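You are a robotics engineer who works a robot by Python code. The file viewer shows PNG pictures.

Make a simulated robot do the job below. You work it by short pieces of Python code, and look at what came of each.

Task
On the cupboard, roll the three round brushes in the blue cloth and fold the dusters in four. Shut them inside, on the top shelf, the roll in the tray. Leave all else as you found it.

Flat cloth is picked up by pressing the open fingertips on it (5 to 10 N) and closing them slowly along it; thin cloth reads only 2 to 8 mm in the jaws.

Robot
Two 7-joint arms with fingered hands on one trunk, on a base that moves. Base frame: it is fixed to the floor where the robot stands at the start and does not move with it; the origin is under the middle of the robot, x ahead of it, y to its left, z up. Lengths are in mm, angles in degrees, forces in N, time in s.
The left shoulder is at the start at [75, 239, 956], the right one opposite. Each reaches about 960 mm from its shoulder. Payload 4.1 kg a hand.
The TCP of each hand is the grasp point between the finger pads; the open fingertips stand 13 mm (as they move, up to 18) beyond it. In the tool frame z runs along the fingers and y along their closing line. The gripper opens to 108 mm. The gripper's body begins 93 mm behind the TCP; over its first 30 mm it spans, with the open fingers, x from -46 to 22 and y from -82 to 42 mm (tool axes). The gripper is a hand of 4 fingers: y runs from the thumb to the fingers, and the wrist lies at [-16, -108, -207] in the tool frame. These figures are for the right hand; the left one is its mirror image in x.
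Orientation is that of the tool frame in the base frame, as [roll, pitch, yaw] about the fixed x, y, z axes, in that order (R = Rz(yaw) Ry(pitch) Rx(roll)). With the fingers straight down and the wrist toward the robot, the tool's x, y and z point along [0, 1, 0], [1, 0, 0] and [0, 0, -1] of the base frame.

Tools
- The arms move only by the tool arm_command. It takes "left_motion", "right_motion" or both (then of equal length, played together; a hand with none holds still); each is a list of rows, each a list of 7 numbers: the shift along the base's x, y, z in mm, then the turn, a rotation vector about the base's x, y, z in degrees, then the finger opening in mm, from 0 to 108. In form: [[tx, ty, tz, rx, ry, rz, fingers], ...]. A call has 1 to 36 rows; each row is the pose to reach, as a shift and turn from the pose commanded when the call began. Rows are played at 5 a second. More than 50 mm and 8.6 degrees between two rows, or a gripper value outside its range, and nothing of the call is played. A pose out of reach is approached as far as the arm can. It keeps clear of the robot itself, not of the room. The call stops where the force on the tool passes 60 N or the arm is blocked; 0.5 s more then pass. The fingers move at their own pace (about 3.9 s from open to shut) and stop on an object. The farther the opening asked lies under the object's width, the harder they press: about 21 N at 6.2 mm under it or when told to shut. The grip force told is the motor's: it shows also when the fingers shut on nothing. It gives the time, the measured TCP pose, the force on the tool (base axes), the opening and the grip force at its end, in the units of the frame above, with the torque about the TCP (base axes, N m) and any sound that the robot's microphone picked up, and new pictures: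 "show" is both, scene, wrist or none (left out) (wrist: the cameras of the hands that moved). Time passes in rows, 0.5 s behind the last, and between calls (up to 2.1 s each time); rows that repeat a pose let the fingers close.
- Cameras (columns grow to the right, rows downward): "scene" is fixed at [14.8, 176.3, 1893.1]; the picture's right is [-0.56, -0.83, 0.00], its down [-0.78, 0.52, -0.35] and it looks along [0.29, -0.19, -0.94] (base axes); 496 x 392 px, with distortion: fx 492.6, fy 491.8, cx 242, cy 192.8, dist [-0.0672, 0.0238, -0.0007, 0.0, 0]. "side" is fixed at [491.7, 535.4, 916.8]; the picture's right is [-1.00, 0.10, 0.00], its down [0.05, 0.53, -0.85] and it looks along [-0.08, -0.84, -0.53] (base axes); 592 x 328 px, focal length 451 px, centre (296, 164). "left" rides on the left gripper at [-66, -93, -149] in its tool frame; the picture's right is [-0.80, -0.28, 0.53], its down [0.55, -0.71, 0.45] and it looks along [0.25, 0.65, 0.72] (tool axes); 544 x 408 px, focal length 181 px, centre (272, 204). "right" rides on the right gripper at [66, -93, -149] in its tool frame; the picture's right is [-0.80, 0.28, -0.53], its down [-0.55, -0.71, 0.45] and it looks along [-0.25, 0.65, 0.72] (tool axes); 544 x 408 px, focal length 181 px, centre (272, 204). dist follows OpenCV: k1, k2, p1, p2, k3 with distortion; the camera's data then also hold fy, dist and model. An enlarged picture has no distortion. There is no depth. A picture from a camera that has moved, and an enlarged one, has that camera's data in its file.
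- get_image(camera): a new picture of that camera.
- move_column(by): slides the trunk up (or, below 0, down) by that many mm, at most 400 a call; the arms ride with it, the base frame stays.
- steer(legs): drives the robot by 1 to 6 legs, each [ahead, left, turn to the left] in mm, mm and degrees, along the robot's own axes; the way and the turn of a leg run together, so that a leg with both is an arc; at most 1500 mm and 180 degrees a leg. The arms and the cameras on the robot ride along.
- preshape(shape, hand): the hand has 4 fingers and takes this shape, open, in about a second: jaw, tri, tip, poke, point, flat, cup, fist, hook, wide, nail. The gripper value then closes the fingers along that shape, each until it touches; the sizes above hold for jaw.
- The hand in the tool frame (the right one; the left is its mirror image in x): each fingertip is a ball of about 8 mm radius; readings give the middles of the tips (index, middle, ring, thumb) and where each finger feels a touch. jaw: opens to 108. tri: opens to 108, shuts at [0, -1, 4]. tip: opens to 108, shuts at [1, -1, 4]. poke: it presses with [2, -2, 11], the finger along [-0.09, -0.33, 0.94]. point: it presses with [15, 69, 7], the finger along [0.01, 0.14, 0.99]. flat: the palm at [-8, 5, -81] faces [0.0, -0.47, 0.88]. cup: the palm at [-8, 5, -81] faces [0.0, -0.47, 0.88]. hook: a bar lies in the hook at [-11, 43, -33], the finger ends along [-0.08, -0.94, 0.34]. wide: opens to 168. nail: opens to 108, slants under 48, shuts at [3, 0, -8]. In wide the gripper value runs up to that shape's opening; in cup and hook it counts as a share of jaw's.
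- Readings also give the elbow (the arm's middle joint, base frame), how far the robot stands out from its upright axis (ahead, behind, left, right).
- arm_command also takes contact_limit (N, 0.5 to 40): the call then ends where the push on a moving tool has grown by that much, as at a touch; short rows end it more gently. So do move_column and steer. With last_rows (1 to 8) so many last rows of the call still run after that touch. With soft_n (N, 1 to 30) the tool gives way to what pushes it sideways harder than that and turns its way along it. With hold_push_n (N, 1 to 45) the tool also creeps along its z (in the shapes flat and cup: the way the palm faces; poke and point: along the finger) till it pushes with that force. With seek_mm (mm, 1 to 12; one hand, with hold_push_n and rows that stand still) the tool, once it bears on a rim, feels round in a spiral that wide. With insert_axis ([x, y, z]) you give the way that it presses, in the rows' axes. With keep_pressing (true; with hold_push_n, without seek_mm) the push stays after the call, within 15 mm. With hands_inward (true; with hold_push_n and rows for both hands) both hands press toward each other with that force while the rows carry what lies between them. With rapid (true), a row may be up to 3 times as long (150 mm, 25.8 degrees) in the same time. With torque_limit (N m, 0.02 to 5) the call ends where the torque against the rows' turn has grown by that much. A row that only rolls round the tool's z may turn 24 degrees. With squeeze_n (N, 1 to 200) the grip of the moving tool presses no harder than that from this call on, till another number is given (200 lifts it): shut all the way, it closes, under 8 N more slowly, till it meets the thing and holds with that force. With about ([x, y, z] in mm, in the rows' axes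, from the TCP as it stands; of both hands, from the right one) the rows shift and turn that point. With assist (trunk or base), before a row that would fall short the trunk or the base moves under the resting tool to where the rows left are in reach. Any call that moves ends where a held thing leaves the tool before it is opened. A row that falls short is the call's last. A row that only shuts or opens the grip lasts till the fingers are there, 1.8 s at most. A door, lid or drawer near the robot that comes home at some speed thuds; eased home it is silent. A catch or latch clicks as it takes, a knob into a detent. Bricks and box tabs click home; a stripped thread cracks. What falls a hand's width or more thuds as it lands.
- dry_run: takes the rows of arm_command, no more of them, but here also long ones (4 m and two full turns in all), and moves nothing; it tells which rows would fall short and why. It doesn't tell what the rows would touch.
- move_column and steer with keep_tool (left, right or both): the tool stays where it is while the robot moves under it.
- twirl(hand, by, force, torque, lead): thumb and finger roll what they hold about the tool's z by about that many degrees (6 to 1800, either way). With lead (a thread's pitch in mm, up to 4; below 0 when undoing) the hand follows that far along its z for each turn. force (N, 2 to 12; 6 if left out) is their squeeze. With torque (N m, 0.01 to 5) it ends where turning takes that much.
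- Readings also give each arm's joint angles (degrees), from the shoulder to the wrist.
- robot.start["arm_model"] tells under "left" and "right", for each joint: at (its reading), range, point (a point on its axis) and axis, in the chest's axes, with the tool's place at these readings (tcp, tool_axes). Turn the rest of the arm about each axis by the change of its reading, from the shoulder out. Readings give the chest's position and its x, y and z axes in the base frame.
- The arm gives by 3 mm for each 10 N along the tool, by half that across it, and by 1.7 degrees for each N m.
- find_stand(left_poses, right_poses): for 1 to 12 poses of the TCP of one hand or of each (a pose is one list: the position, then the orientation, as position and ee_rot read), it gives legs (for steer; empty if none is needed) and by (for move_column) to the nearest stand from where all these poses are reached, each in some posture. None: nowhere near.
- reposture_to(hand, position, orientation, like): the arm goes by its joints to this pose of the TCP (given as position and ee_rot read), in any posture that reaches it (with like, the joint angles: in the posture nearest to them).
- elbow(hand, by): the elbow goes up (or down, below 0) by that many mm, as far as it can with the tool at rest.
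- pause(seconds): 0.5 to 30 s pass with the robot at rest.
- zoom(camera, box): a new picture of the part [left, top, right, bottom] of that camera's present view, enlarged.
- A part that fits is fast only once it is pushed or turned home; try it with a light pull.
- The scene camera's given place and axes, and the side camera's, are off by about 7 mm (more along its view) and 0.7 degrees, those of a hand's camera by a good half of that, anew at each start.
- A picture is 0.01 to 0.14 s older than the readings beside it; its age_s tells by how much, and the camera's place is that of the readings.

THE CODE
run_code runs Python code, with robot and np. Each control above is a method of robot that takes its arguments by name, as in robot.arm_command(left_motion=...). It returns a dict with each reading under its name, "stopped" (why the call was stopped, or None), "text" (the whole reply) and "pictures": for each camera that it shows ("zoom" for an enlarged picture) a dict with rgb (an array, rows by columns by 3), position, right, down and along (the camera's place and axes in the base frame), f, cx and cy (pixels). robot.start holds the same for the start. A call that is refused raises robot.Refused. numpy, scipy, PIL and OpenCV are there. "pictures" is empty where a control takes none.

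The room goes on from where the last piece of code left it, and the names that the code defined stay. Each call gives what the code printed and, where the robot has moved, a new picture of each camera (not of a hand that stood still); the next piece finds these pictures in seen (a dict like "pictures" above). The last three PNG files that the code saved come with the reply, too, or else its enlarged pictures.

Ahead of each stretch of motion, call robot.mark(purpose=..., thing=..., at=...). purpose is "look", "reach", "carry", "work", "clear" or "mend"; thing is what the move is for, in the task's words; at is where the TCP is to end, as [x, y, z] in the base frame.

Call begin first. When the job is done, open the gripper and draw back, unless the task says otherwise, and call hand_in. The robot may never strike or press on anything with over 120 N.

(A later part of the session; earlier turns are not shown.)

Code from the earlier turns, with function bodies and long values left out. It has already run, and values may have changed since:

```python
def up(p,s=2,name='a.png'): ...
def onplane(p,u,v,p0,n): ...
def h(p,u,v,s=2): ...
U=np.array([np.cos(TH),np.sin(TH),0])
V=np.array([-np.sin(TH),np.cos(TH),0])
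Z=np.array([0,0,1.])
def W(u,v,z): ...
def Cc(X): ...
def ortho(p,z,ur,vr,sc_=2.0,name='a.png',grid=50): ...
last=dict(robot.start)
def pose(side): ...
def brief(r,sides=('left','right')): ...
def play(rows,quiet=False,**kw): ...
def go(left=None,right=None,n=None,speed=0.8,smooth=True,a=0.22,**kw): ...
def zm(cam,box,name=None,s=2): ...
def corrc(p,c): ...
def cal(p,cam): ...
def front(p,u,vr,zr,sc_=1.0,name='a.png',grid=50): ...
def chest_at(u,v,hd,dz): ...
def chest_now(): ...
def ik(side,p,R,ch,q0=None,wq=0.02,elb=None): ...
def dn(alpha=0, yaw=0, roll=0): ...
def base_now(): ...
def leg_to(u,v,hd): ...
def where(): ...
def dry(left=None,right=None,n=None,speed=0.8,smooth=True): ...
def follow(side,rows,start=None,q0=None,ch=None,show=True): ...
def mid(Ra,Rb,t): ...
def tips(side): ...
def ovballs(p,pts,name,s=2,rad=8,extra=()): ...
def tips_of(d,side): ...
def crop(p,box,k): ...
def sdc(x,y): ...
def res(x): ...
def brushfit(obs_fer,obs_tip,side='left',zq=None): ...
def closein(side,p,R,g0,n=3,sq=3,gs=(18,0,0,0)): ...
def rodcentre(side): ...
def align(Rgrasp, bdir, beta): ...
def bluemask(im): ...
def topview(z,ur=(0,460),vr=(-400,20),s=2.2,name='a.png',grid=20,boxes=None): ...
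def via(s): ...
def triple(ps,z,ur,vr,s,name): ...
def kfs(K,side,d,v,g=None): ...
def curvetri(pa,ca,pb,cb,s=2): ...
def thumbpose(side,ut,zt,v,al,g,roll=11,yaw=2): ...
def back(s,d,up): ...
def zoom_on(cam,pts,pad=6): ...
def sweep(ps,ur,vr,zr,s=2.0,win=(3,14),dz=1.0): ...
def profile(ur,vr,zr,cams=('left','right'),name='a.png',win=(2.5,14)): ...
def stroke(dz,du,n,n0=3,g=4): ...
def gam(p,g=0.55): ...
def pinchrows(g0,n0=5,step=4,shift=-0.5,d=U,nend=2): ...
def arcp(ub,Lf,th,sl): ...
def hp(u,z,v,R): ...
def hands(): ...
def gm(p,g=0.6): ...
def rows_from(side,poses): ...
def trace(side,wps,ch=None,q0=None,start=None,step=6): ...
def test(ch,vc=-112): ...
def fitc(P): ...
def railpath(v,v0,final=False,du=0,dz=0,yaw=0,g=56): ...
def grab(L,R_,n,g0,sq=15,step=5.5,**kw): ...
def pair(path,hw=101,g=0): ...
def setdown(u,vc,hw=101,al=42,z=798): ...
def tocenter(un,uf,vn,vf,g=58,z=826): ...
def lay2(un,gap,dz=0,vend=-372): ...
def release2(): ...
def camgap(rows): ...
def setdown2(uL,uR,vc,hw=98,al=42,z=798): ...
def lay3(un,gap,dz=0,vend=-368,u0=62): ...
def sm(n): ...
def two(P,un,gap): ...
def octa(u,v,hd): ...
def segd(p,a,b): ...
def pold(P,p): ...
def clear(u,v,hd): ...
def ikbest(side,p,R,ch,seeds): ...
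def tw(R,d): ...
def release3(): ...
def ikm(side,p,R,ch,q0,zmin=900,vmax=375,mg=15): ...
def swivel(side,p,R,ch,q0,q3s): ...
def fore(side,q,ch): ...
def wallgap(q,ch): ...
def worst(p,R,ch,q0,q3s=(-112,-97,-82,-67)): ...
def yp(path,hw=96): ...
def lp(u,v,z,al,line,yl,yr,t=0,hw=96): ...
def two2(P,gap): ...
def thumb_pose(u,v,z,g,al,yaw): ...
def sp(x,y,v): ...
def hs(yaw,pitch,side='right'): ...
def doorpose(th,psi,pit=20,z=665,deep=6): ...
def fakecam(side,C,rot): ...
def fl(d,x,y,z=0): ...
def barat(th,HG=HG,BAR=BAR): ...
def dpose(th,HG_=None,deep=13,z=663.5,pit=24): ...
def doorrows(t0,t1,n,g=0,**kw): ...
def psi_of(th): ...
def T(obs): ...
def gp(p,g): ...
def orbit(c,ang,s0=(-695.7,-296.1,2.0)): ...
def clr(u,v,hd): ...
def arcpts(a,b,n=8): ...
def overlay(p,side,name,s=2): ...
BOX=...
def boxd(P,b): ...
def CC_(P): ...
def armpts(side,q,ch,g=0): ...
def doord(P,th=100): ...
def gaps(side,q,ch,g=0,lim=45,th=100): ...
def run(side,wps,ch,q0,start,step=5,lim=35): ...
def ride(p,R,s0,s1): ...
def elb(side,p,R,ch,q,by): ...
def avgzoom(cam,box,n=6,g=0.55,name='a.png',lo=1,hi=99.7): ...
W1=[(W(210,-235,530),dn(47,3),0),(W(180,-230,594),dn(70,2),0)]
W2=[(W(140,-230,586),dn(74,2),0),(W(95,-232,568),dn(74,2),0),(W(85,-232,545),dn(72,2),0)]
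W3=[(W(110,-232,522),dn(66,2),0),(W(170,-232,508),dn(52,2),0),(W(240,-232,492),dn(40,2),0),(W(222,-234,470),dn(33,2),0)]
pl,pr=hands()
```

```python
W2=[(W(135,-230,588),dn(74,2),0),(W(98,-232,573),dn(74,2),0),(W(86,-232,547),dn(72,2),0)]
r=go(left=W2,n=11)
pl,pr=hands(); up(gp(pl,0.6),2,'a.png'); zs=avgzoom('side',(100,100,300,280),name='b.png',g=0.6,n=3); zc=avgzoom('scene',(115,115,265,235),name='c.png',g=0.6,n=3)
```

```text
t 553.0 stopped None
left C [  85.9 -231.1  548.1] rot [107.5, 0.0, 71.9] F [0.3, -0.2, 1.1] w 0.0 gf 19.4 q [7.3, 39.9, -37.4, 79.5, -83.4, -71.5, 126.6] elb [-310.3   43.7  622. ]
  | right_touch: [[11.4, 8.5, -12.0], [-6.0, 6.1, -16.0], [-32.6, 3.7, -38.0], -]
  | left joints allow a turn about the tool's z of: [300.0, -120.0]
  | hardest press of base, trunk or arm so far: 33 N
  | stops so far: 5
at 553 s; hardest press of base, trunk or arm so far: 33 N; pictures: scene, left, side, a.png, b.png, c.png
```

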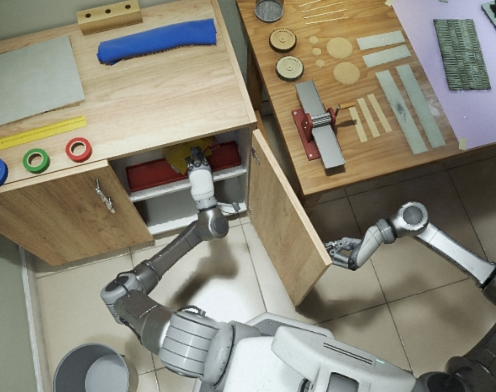

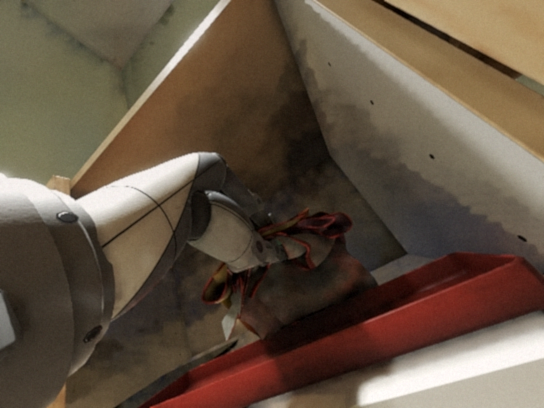

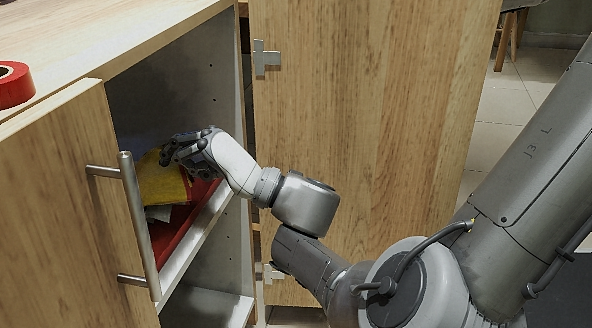

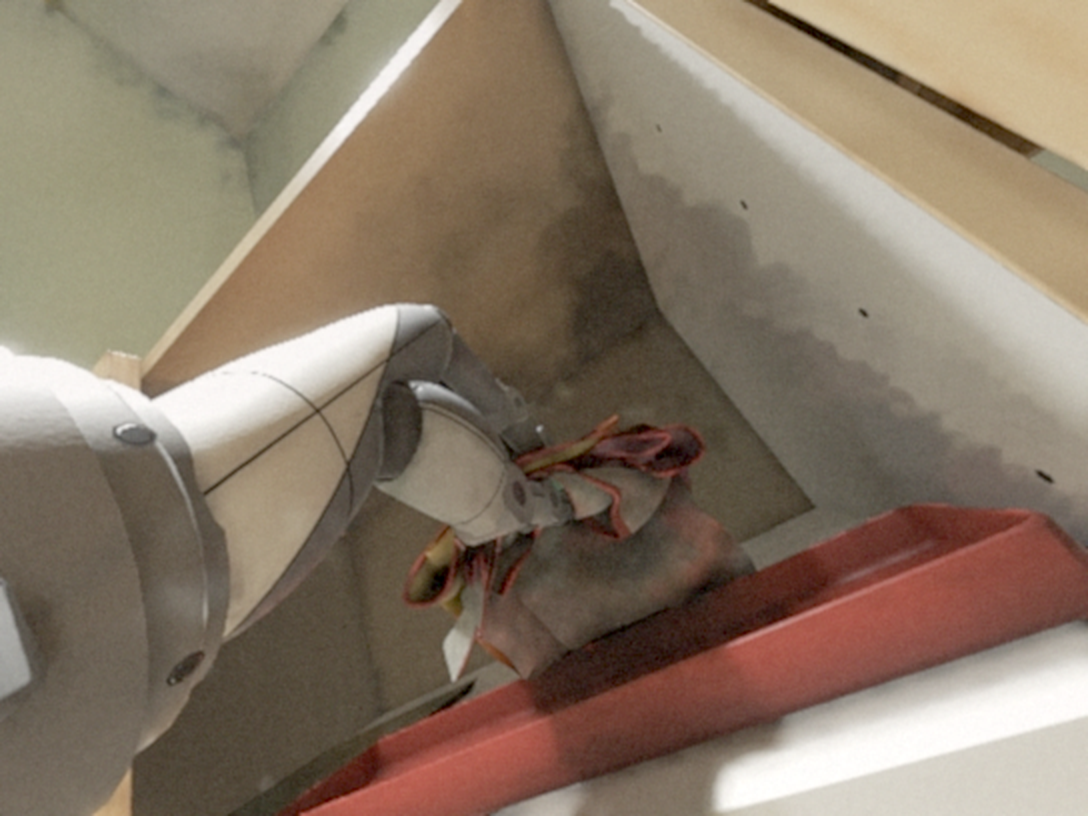

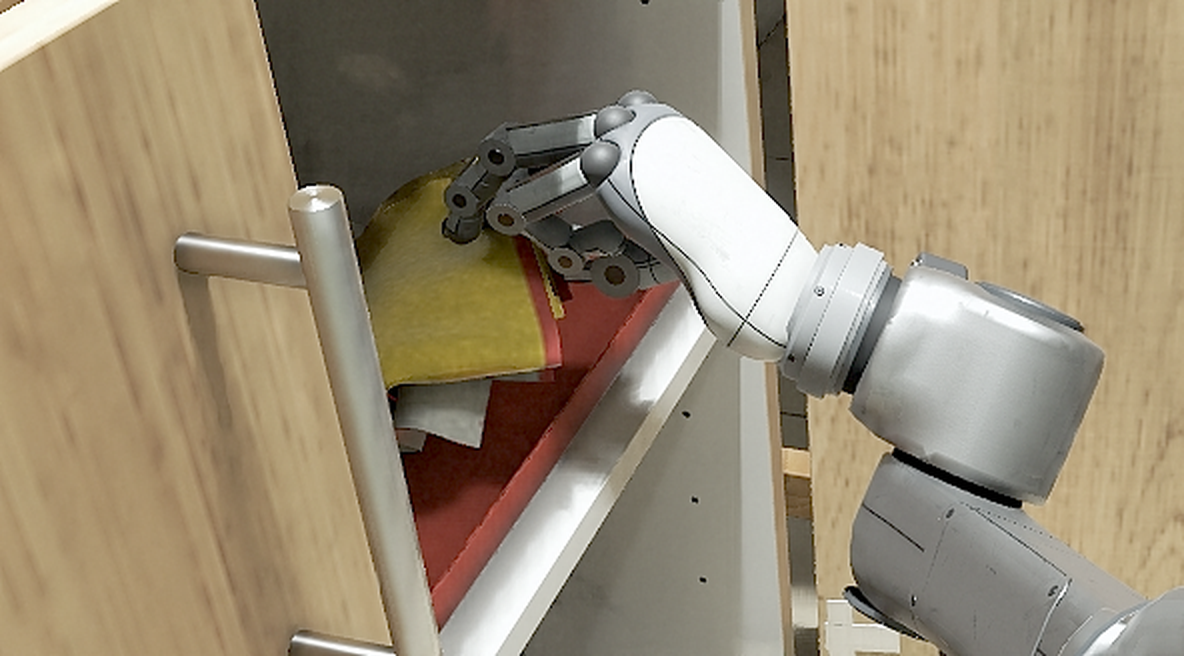

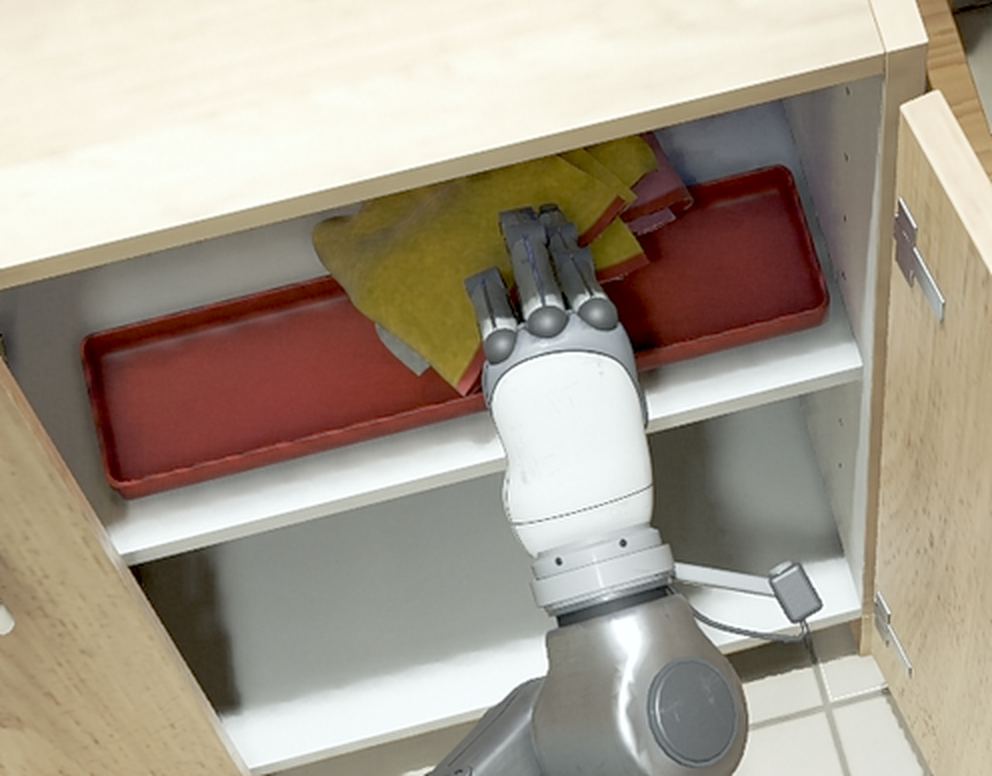

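```python
W3=[(W(92,-232,528),dn(72,2),0),(W(120,-228,514),dn(68,1),0),(W(178,-220,508),dn(56,0),0)]
q=run('left',W3,chest_now(),last['left_joint angles'],pose('left'),lim=32)
r=go(left=W3,n=12)
pl,pr=hands(); up(gp(pl,0.6),2,'a.png'); zl=avgzoom('left',(190,190,400,348),name='b.png',g=0.7,n=4,hi=97);  zc=avgzoom('scene',(115,115,265,235),name='c.png',g=0.6,n=3)
```

```text
[  92. -232.  528.] [  9.  38. -38.  75. -84. -71. 130.] e 0 el [-306.   32.  617.] wr [-139. -224.  489.] {'thumb-tray': 31}
   [ 120. -228.  514.] [ 10.  39. -38.  71. -81. -66. 131.] e 0 el [-294.   29.  623.] wr [-113. -216.  491.] {'thumb-tray': 16, 'hand-tray': 21, 'hand-shelf': 30}
   [ 178. -220.  508.] [ 14.  42. -36.  70. -68. -53. 125.] e 0 el [-267.   28.  641.] wr [ -54. -204.  534.] {'hand-tray': 16, 'thumb-tray': 17, 'flange-tray': 24}
t 556.8 stopped None
left C [ 178.1 -220.5  507.8] rot [124.0, -0.1, 70.3] F [-1.0, -1.1, 1.9] w 0.0 gf 19.6 q [14.3, 41.9, -35.9, 70.2, -67.2, -53.6, 124.7] elb [-268.5   28.   642. ]
  | right_touch: [[10.1, 7.8, -12.0], [-5.7, 5.6, -16.5], [-32.2, 3.8, -38.8], -]
  | left joints allow a turn about the tool's z of: [140.0, -280.0]
  | hardest press of base, trunk or arm so far: 33 N
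  | stops so far: 5
at 557 s; hardest press of base, trunk or arm so far: 33 N; pictures: scene, left, side, a.png, b.png, c.png
```

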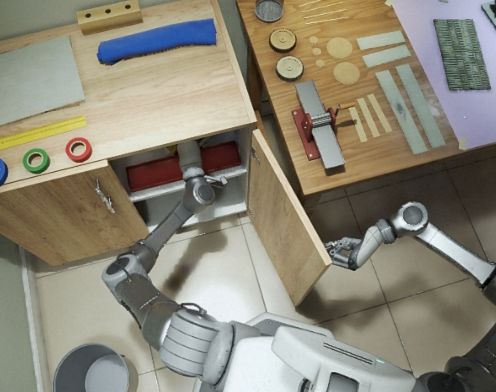

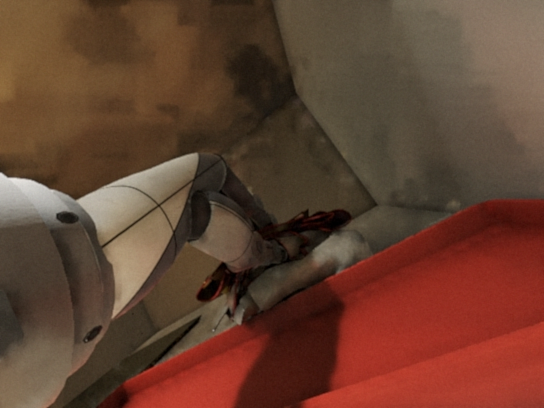

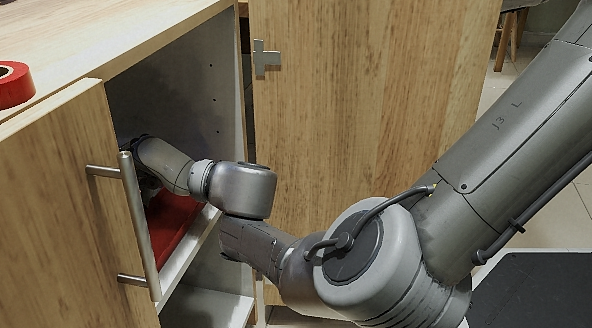

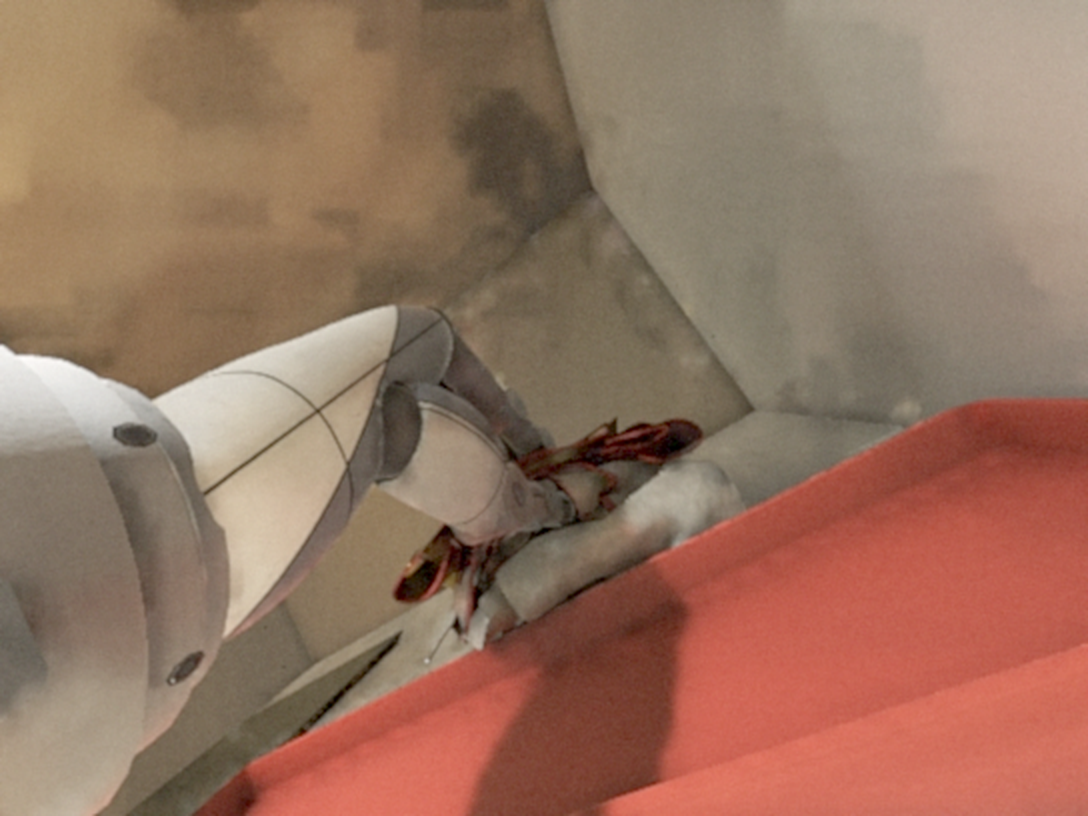

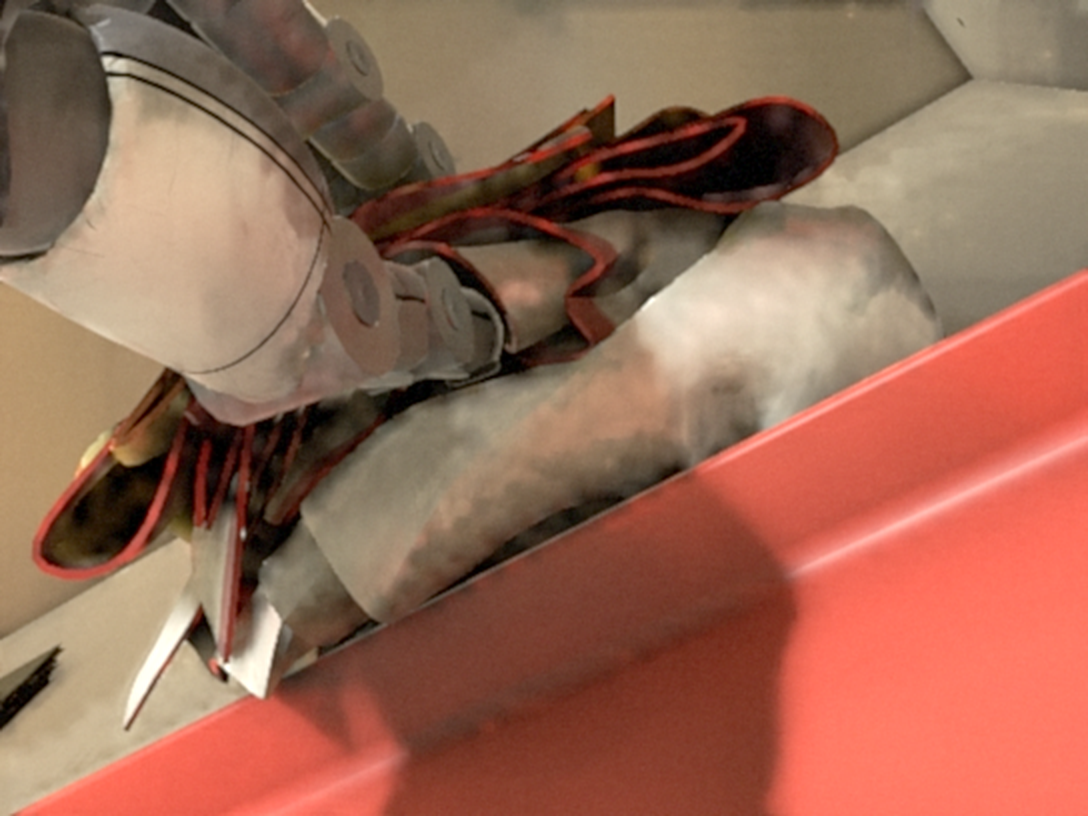

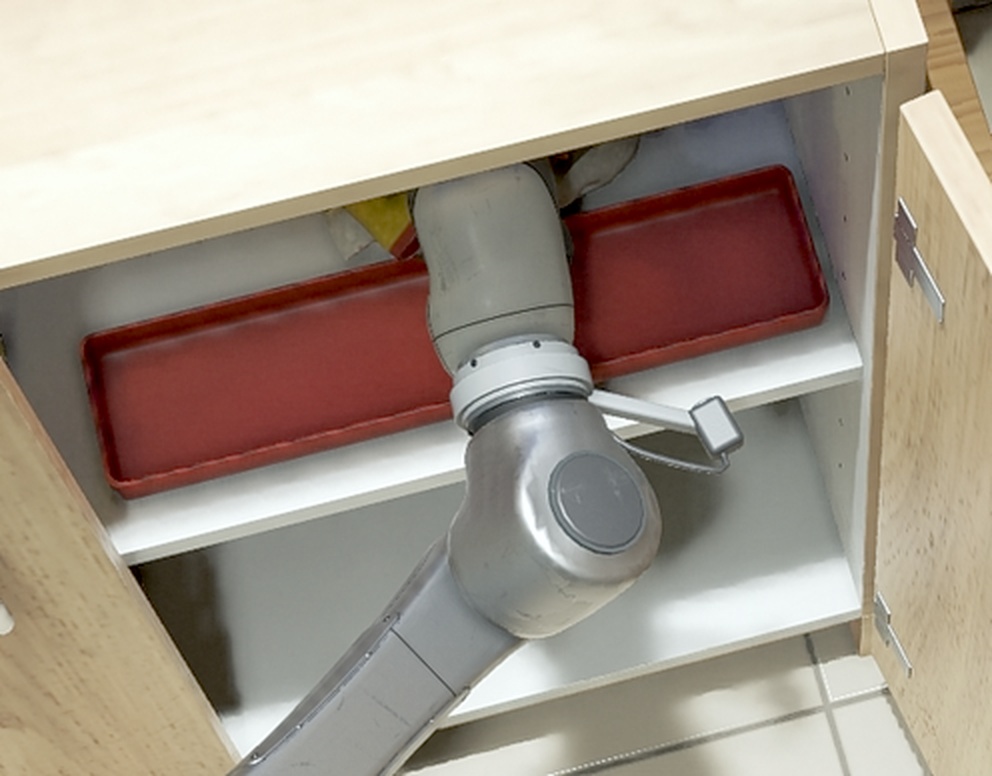

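```python
W4=[(W(125,-226,503),dn(58,0),0),(W(72,-234,494),dn(57,0),0)]
q=run('left',W4,chest_now(),last['left_joint angles'],pose('left'),lim=32)
r=go(left=W4,n=9)
pl,pr=hands(); zl=avgzoom('left',(170,170,420,358),name='a.png',g=0.7,n=4,hi=97); zs=avgzoom('side',(100,110,280,280),name='b.png',g=0.6,n=3);  zc=avgzoom('scene',(115,115,265,235),name='c.png',g=0.6,n=3)
```

```text
[ 125. -226.  503.] [  9.  41. -37.  77. -70. -59. 123.] e 0 el [-296.   42.  629.] wr [-108. -210.  521.] {'thumb-tray': 16, 'hand-tray': 19, 'flange-tray': 25}
   [  72. -234.  494.] [  5.  39. -37.  84. -71. -63. 119.] e 0 el [-325.   52.  617.] wr [-161. -218.  516.] {'thumb-tray': 9, 'hand-tray': 29, 'thumb-shelf': 28, 'fingers-tray': 30}
t 559.1 stopped None
left C [  72.5 -233.8  493.9] rot [122.9, 0.2, 70.2] F [-0.7, 0.3, 1.3] w 0.0 gf 19.9 q [4.6, 39.7, -37.6, 84.1, -71.0, -63.7, 119.6] elb [-325.4   53.1  618. ]
  | right_touch: [[11.3, 7.8, -12.5], [-5.3, 6.1, -15.7], [-32.3, 4.3, -38.0], -]
  | left joints allow a turn about the tool's z of: [340.0, -150.0]
  | hardest press of base, trunk or arm so far: 33 N
  | stops so far: 5
at 559 s; hardest press of base, trunk or arm so far: 33 N; pictures: scene, left, side, a.png, b.png, c.png
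```

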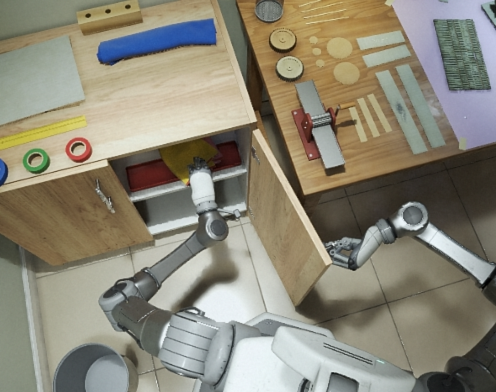

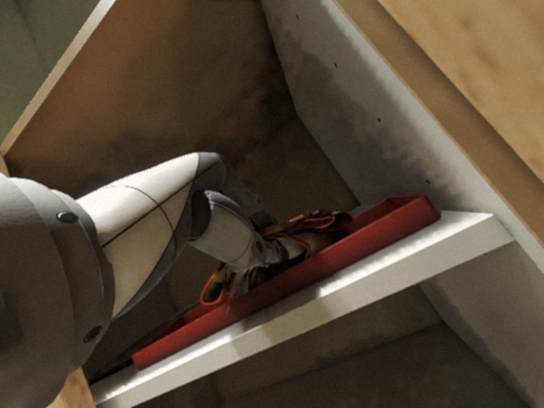

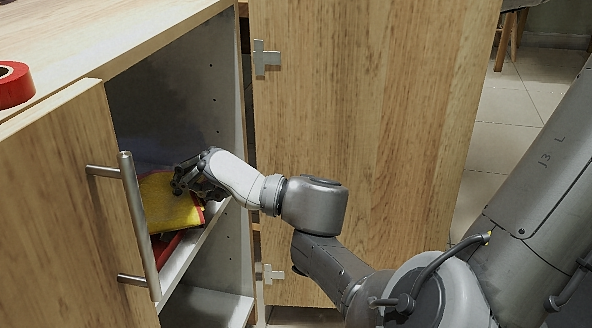

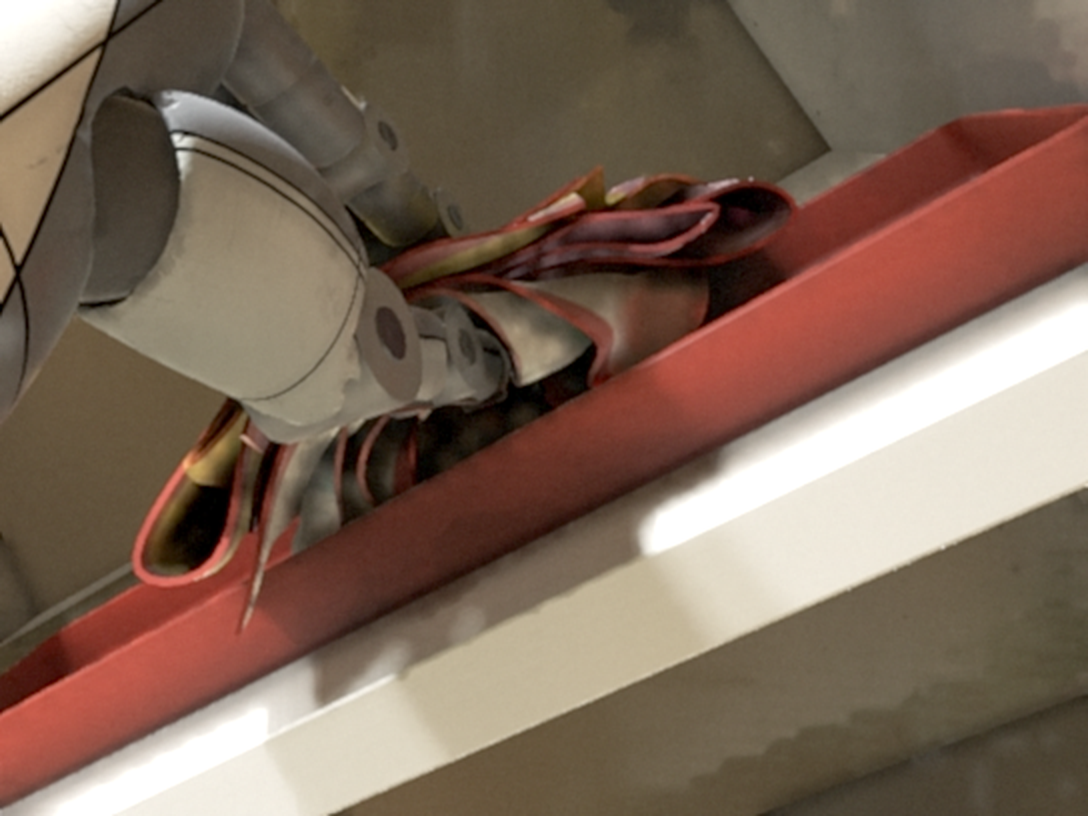

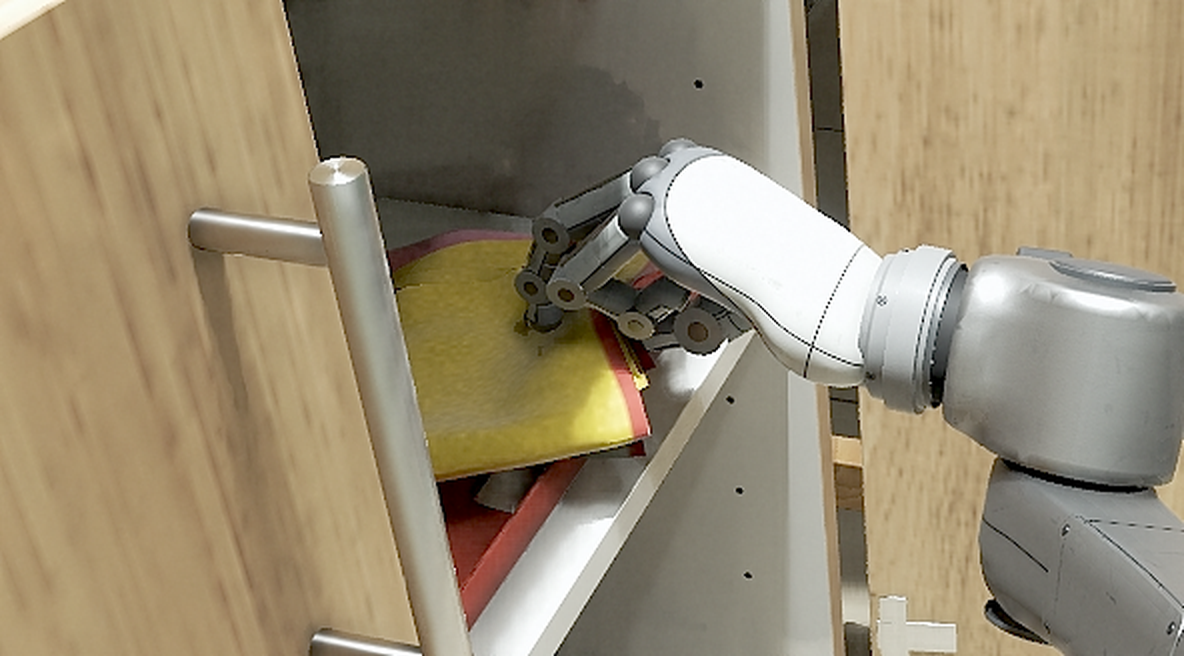

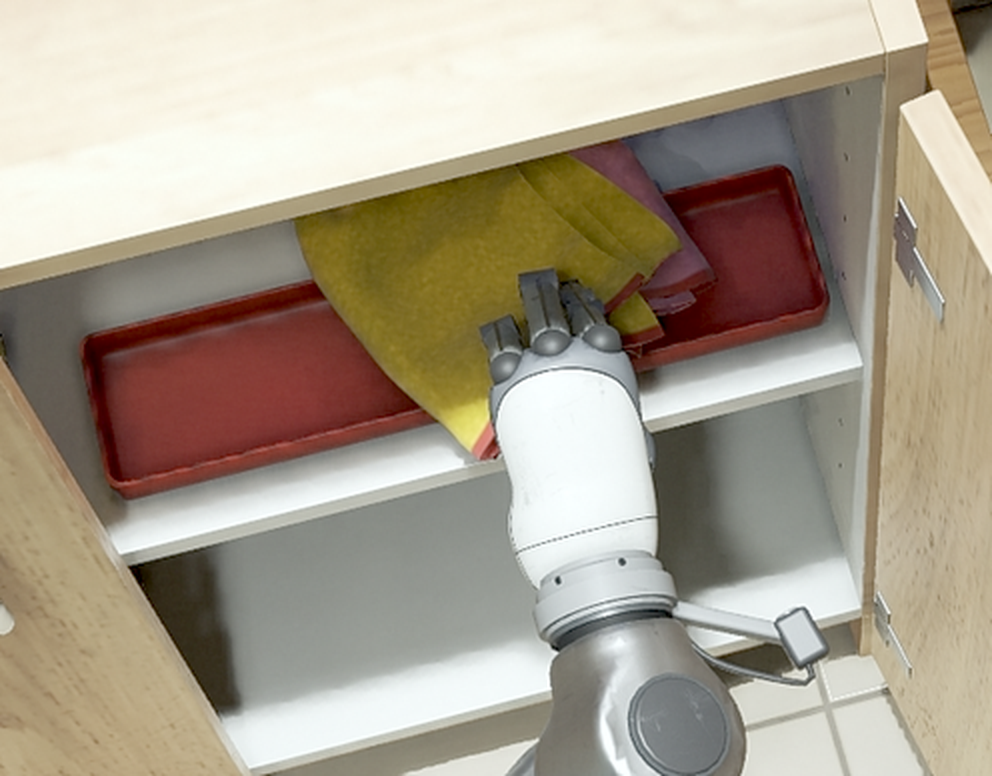

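```python
W5=[(W(140,-216,491),dn(52,-3),0)]
q=run('left',W5,chest_now(),last['left_joint angles'],pose('left'),lim=32)
r=go(left=W5,n=7)
pl,pr=hands(); zl=avgzoom('left',(170,170,420,358),name='a.png',g=0.7,n=4,hi=97); zs=avgzoom('side',(100,110,280,280),name='b.png',g=0.6,n=3);  zc=avgzoom('scene',(115,115,265,235),name='c.png',g=0.6,n=3)
```

```text
[ 140. -216.  491.] [  9.  44. -37.  77. -65. -52. 123.] e 0 el [-287.   56.  642.] wr [ -89. -188.  533.] {'thumb-tray': 7, 'thumb-shelf': 27, 'fingers-tray': 27, 'hand-tray': 15}
t 561.0 stopped None
left C [ 140.2 -216.2  490.8] rot [128.2, -0.2, 66.8] F [-0.6, -0.8, 1.6] w 0.0 gf 19.9 q [9.2, 44.1, -35.9, 77.5, -64.7, -51.6, 122.0] elb [-289.8   57.5  642. ]
  | right_touch: [[10.4, 7.5, -11.9], [-6.0, 5.4, -16.2], [-31.9, 4.3, -37.9], -]
  | left joints allow a turn about the tool's z of: [140.0, -280.0]
  | hardest press of base, trunk or arm so far: 33 N
  | stops so far: 5
at 561 s; hardest press of base, trunk or arm so far: 33 N; pictures: scene, left, side, a.png, b.png, c.png
```

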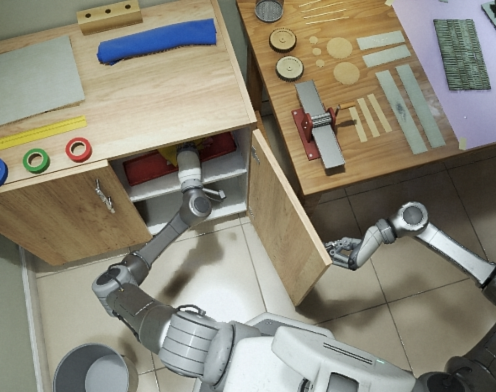

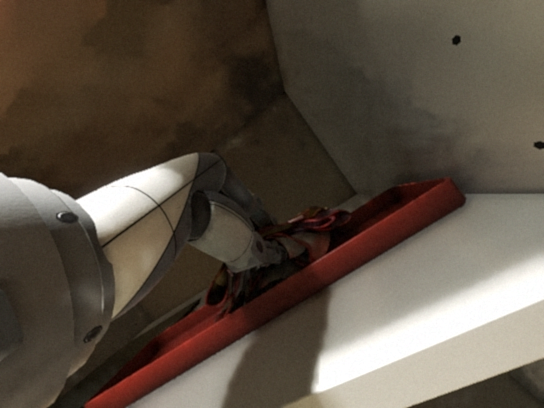

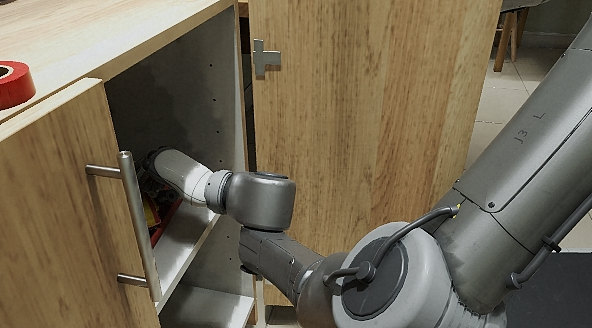

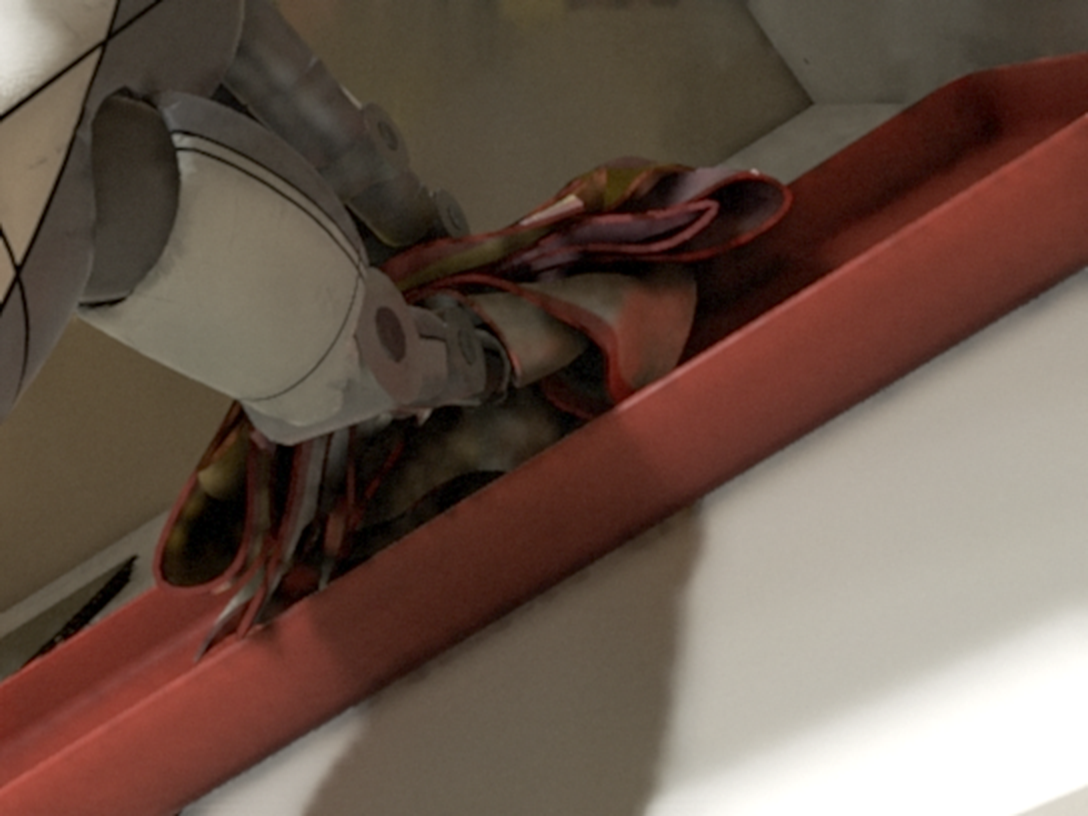

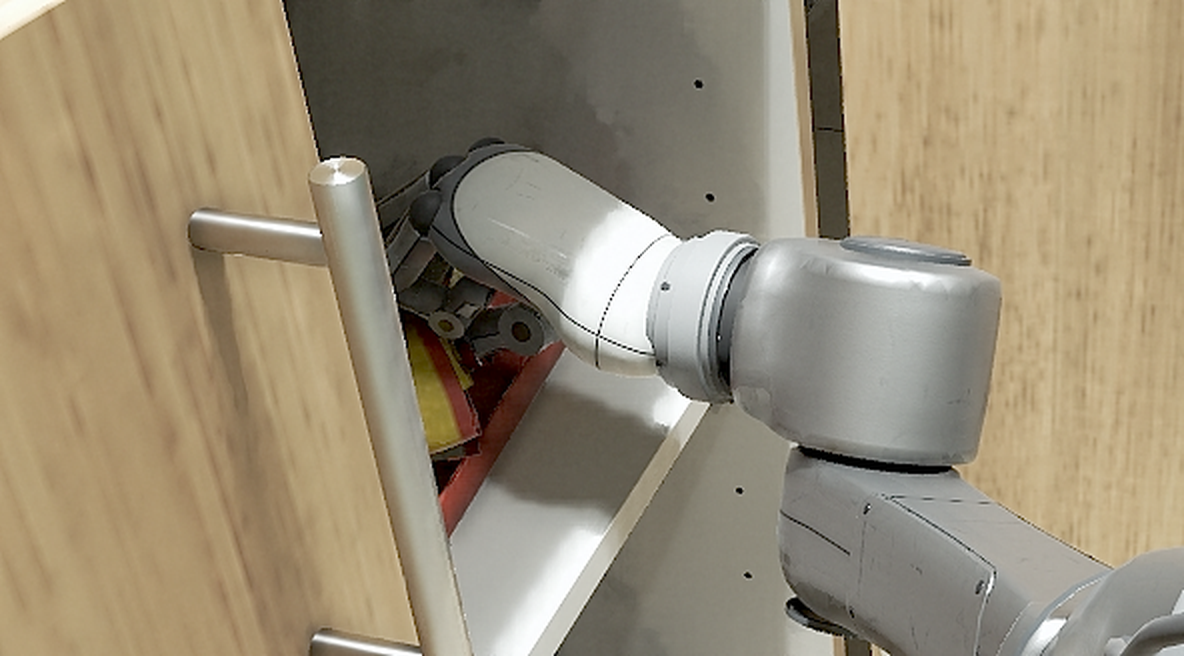

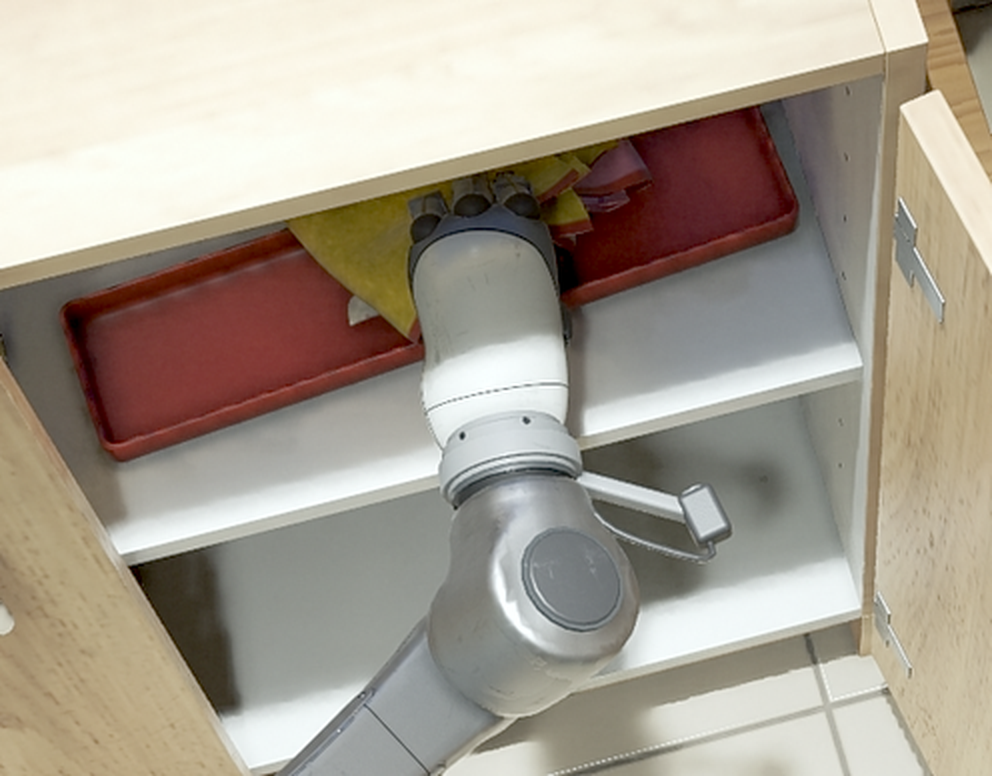

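```python
ortho(zc,459,(-20,260),(-400,40),2.2,'a.png',20)
BOX['tray']=((77,-356,439),(195,10,459))
W6=[(W(128,-218,560),dn(60,0,6),0),(W(150,-216,636),dn(65,2,16),0),(W(280,-210,634),dn(65,4,25),0),(W(345,-205,615),dn(64,4,25),0)]
W7=[(W(322,-235,582),dn(60,2,22),0),(W(295,-258,560),dn(53,-2,16),0),(W(260,-266,520),dn(44,-5,8),0),(W(235,-268,478),dn(33,-6,0),0)]
q=run('left',W6+W7,chest_now(),last['left_joint angles'],pose('left'),lim=36)
```

```text
[ 128. -218.  560.] [  8.  45. -34.  86. -67. -60. 111.] e 0 el [-289.   64.  645.] wr [-105. -203.  571.] {'thumb-tray': 20}
   [ 150. -216.  636.] [ 12.  49. -33.  91. -63. -61.  97.] e 0 el [-263.   71.  671.] wr [ -84. -206.  630.] {}
   [ 280. -210.  634.] [ 27.  48. -37.  64. -65. -48. 102.] e 0 el [-196.   10.  701.] wr [  46. -207.  631.] {'fore-ldoor': 35}
   [ 345. -205.  615.] [ 38.  45. -43.  40. -73. -42. 119.] e 0 el [-162.  -47.  722.] wr [ 111. -204.  616.] {'fore-ldoor': 25}
   [ 322. -235.  582.] [ 36.  41. -42.  43. -70. -43. 115.] e 0 el [-174.  -57.  702.] wr [  88. -232.  597.] {'fore-ldoor': 30, 'housing-tray': 35}
   [ 295. -258.  560.] [ 32.  41. -38.  52. -61. -41. 108.] e 0 el [-189.  -47.  685.] wr [  65. -245.  601.] {'housing-tray': 31, 'cam-rwall': 28}
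   [ 260. -266.  520.] [ 27.  40. -36.  59. -49. -39. 103.] e 0 el [-210.  -32.  667.] wr [  40. -241.  595.] {'cam-rwall': 25, 'housing-tray': 28}
   [ 235. -268.  478.] [ 25.  40. -36.  64. -32. -37.  96.] e 0 el [-219.  -22.  661.] wr [  34. -231.  593.] {'cam-rwall': 26, 'housing-tray': 31, 'thumb-tray': 6, 'thumb-shelf': 20, 'fingers-shelf': 30, 'hand-tray': 32}
at 561 s; hardest press of base, trunk or arm so far: 33 N; pictures: a.png
```

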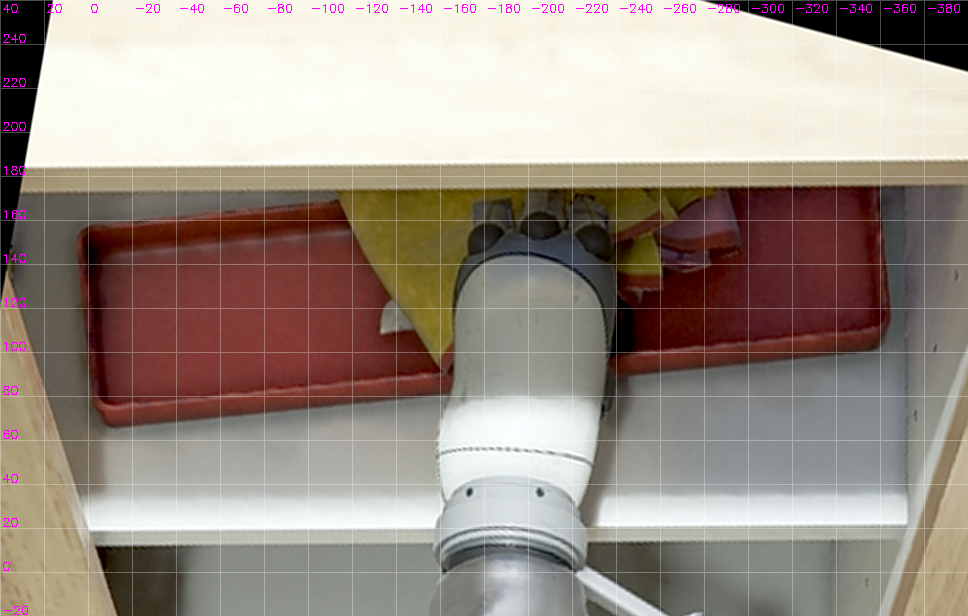

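```python
r=go(left=W6,speed=0.4)
print(gaps('left',last['left_joint angles'],chest_now(),0,45))
pl,pr=hands(); zl=avgzoom('left',(120,140,477,408),name='a.png',g=0.7,n=6,hi=99);  zc=avgzoom('scene',(115,115,265,235),name='c.png',g=0.6,n=3)
```

```text
t 565.5 stopped None
left C [ 345.6 -204.4  614.4] rot [116.1, -24.8, 73.9] F [1.5, -0.6, 0.1] w 0.0 gf 20.0 q [37.6, 45.2, -43.1, 41.1, -73.0, -41.7, 118.4] elb [-163.8  -43.7  723. ]
  | right_touch: [[10.8, 7.6, -12.0], [-6.2, 6.3, -15.6], [-32.3, 3.8, -38.6], -]
  | left joints allow a turn about the tool's z of: [160.0, -50.0]
  | hardest press of base, trunk or arm so far: 33 N
  | stops so far: 5
[(23, 'fore', 'ldoor'), (42, 'fore', 'lhandle')]
at 566 s; hardest press of base, trunk or arm so far: 33 N; pictures: scene, left, side, a.png, c.png
```

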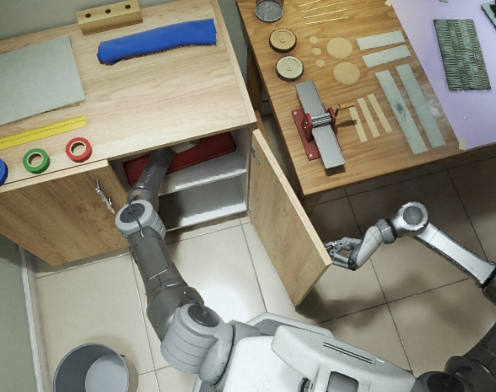

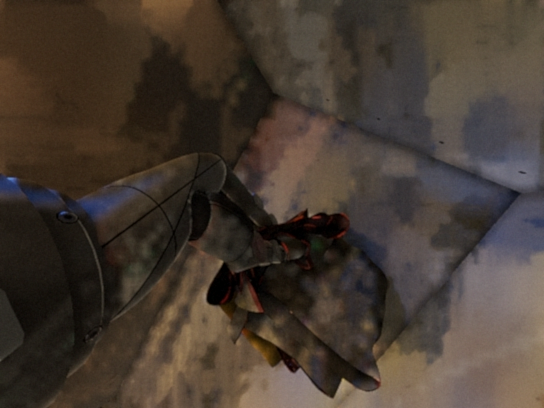

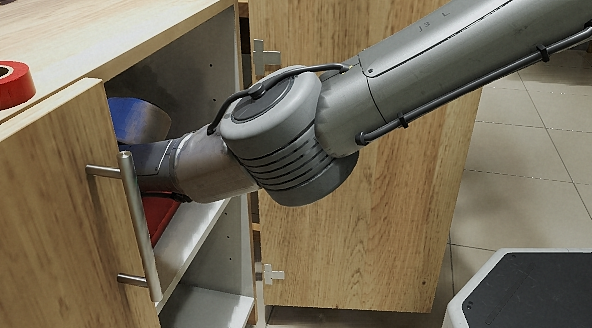

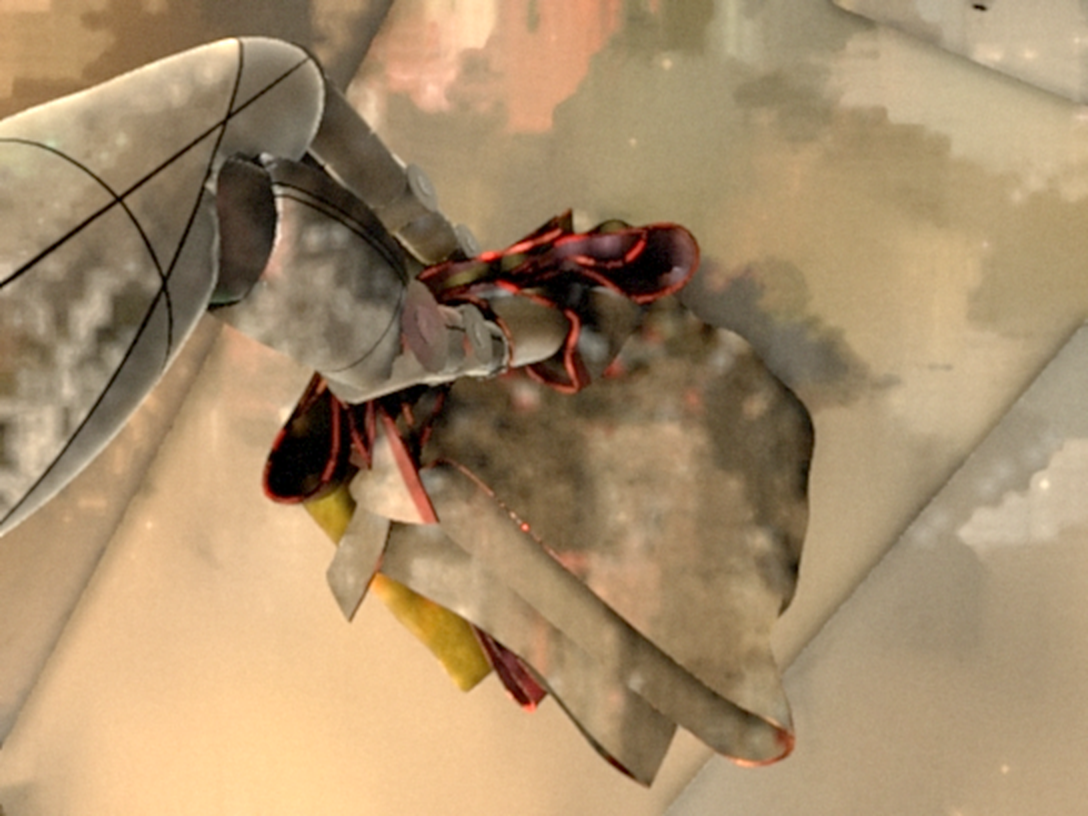

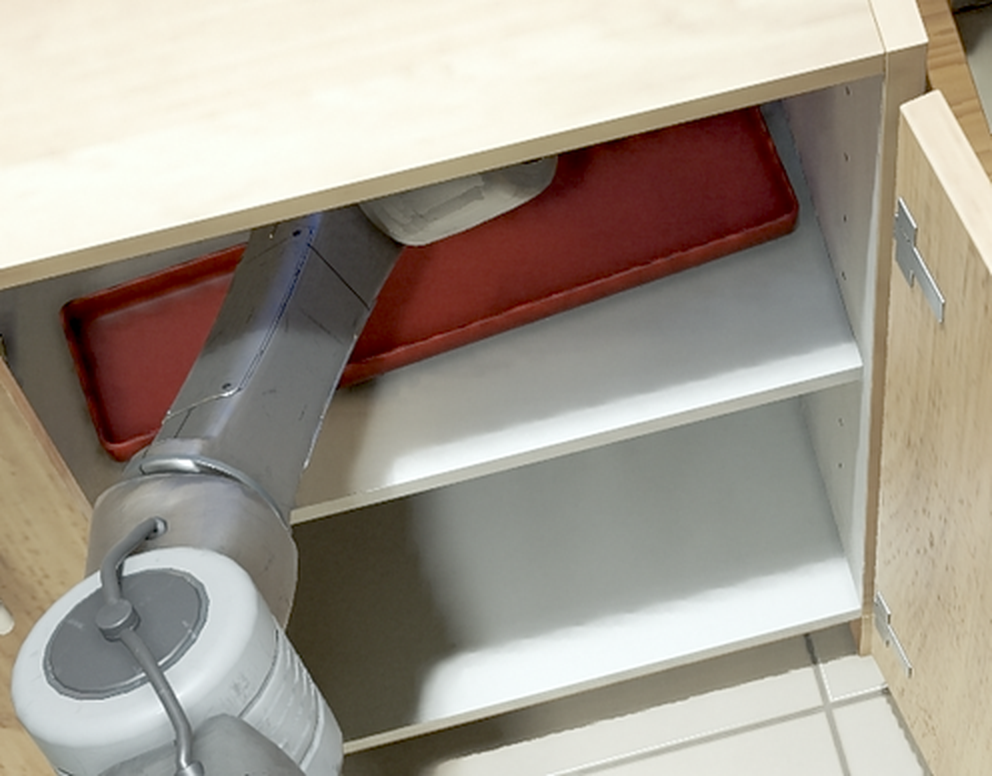

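```python
front(zl,355,(-340,-80),(420,660),3.2,'a.png',20)
for x,y in[(785,750),(650,785),(810,430),(785,610),(530,705),(470,688)]:
    print((x,y),[Cc(onplane(*h(zl,x,y),W(u,0,0),U)).round() for u in(330,350,370,390)])
```

```text
(785, 750) [array([ 330., -168.,  479.]), array([ 350., -155.,  468.]), array([ 370., -142.,  457.]), array([ 390., -130.,  446.])]
(650, 785) [array([ 330., -133.,  495.]), array([ 350., -116.,  486.]), array([370., -99., 477.]), array([390., -82., 468.])]
(810, 430) [array([ 330., -238.,  516.]), array([ 350., -234.,  509.]), array([ 370., -230.,  503.]), array([ 390., -226.,  497.])]
(785, 610) [array([ 330., -197.,  497.]), array([ 350., -187.,  488.]), array([ 370., -178.,  479.]), array([ 390., -169.,  471.])]
(530, 705) [array([ 330., -123.,  528.]), array([ 350., -105.,  523.]), array([370., -87., 518.]), array([390., -69., 514.])]
(470, 688) [array([ 330., -112.,  543.]), array([350., -92., 540.]), array([370., -73., 537.]), array([390., -53., 534.])]
at 566 s; hardest press of base, trunk or arm so far: 33 N; pictures: a.png
```

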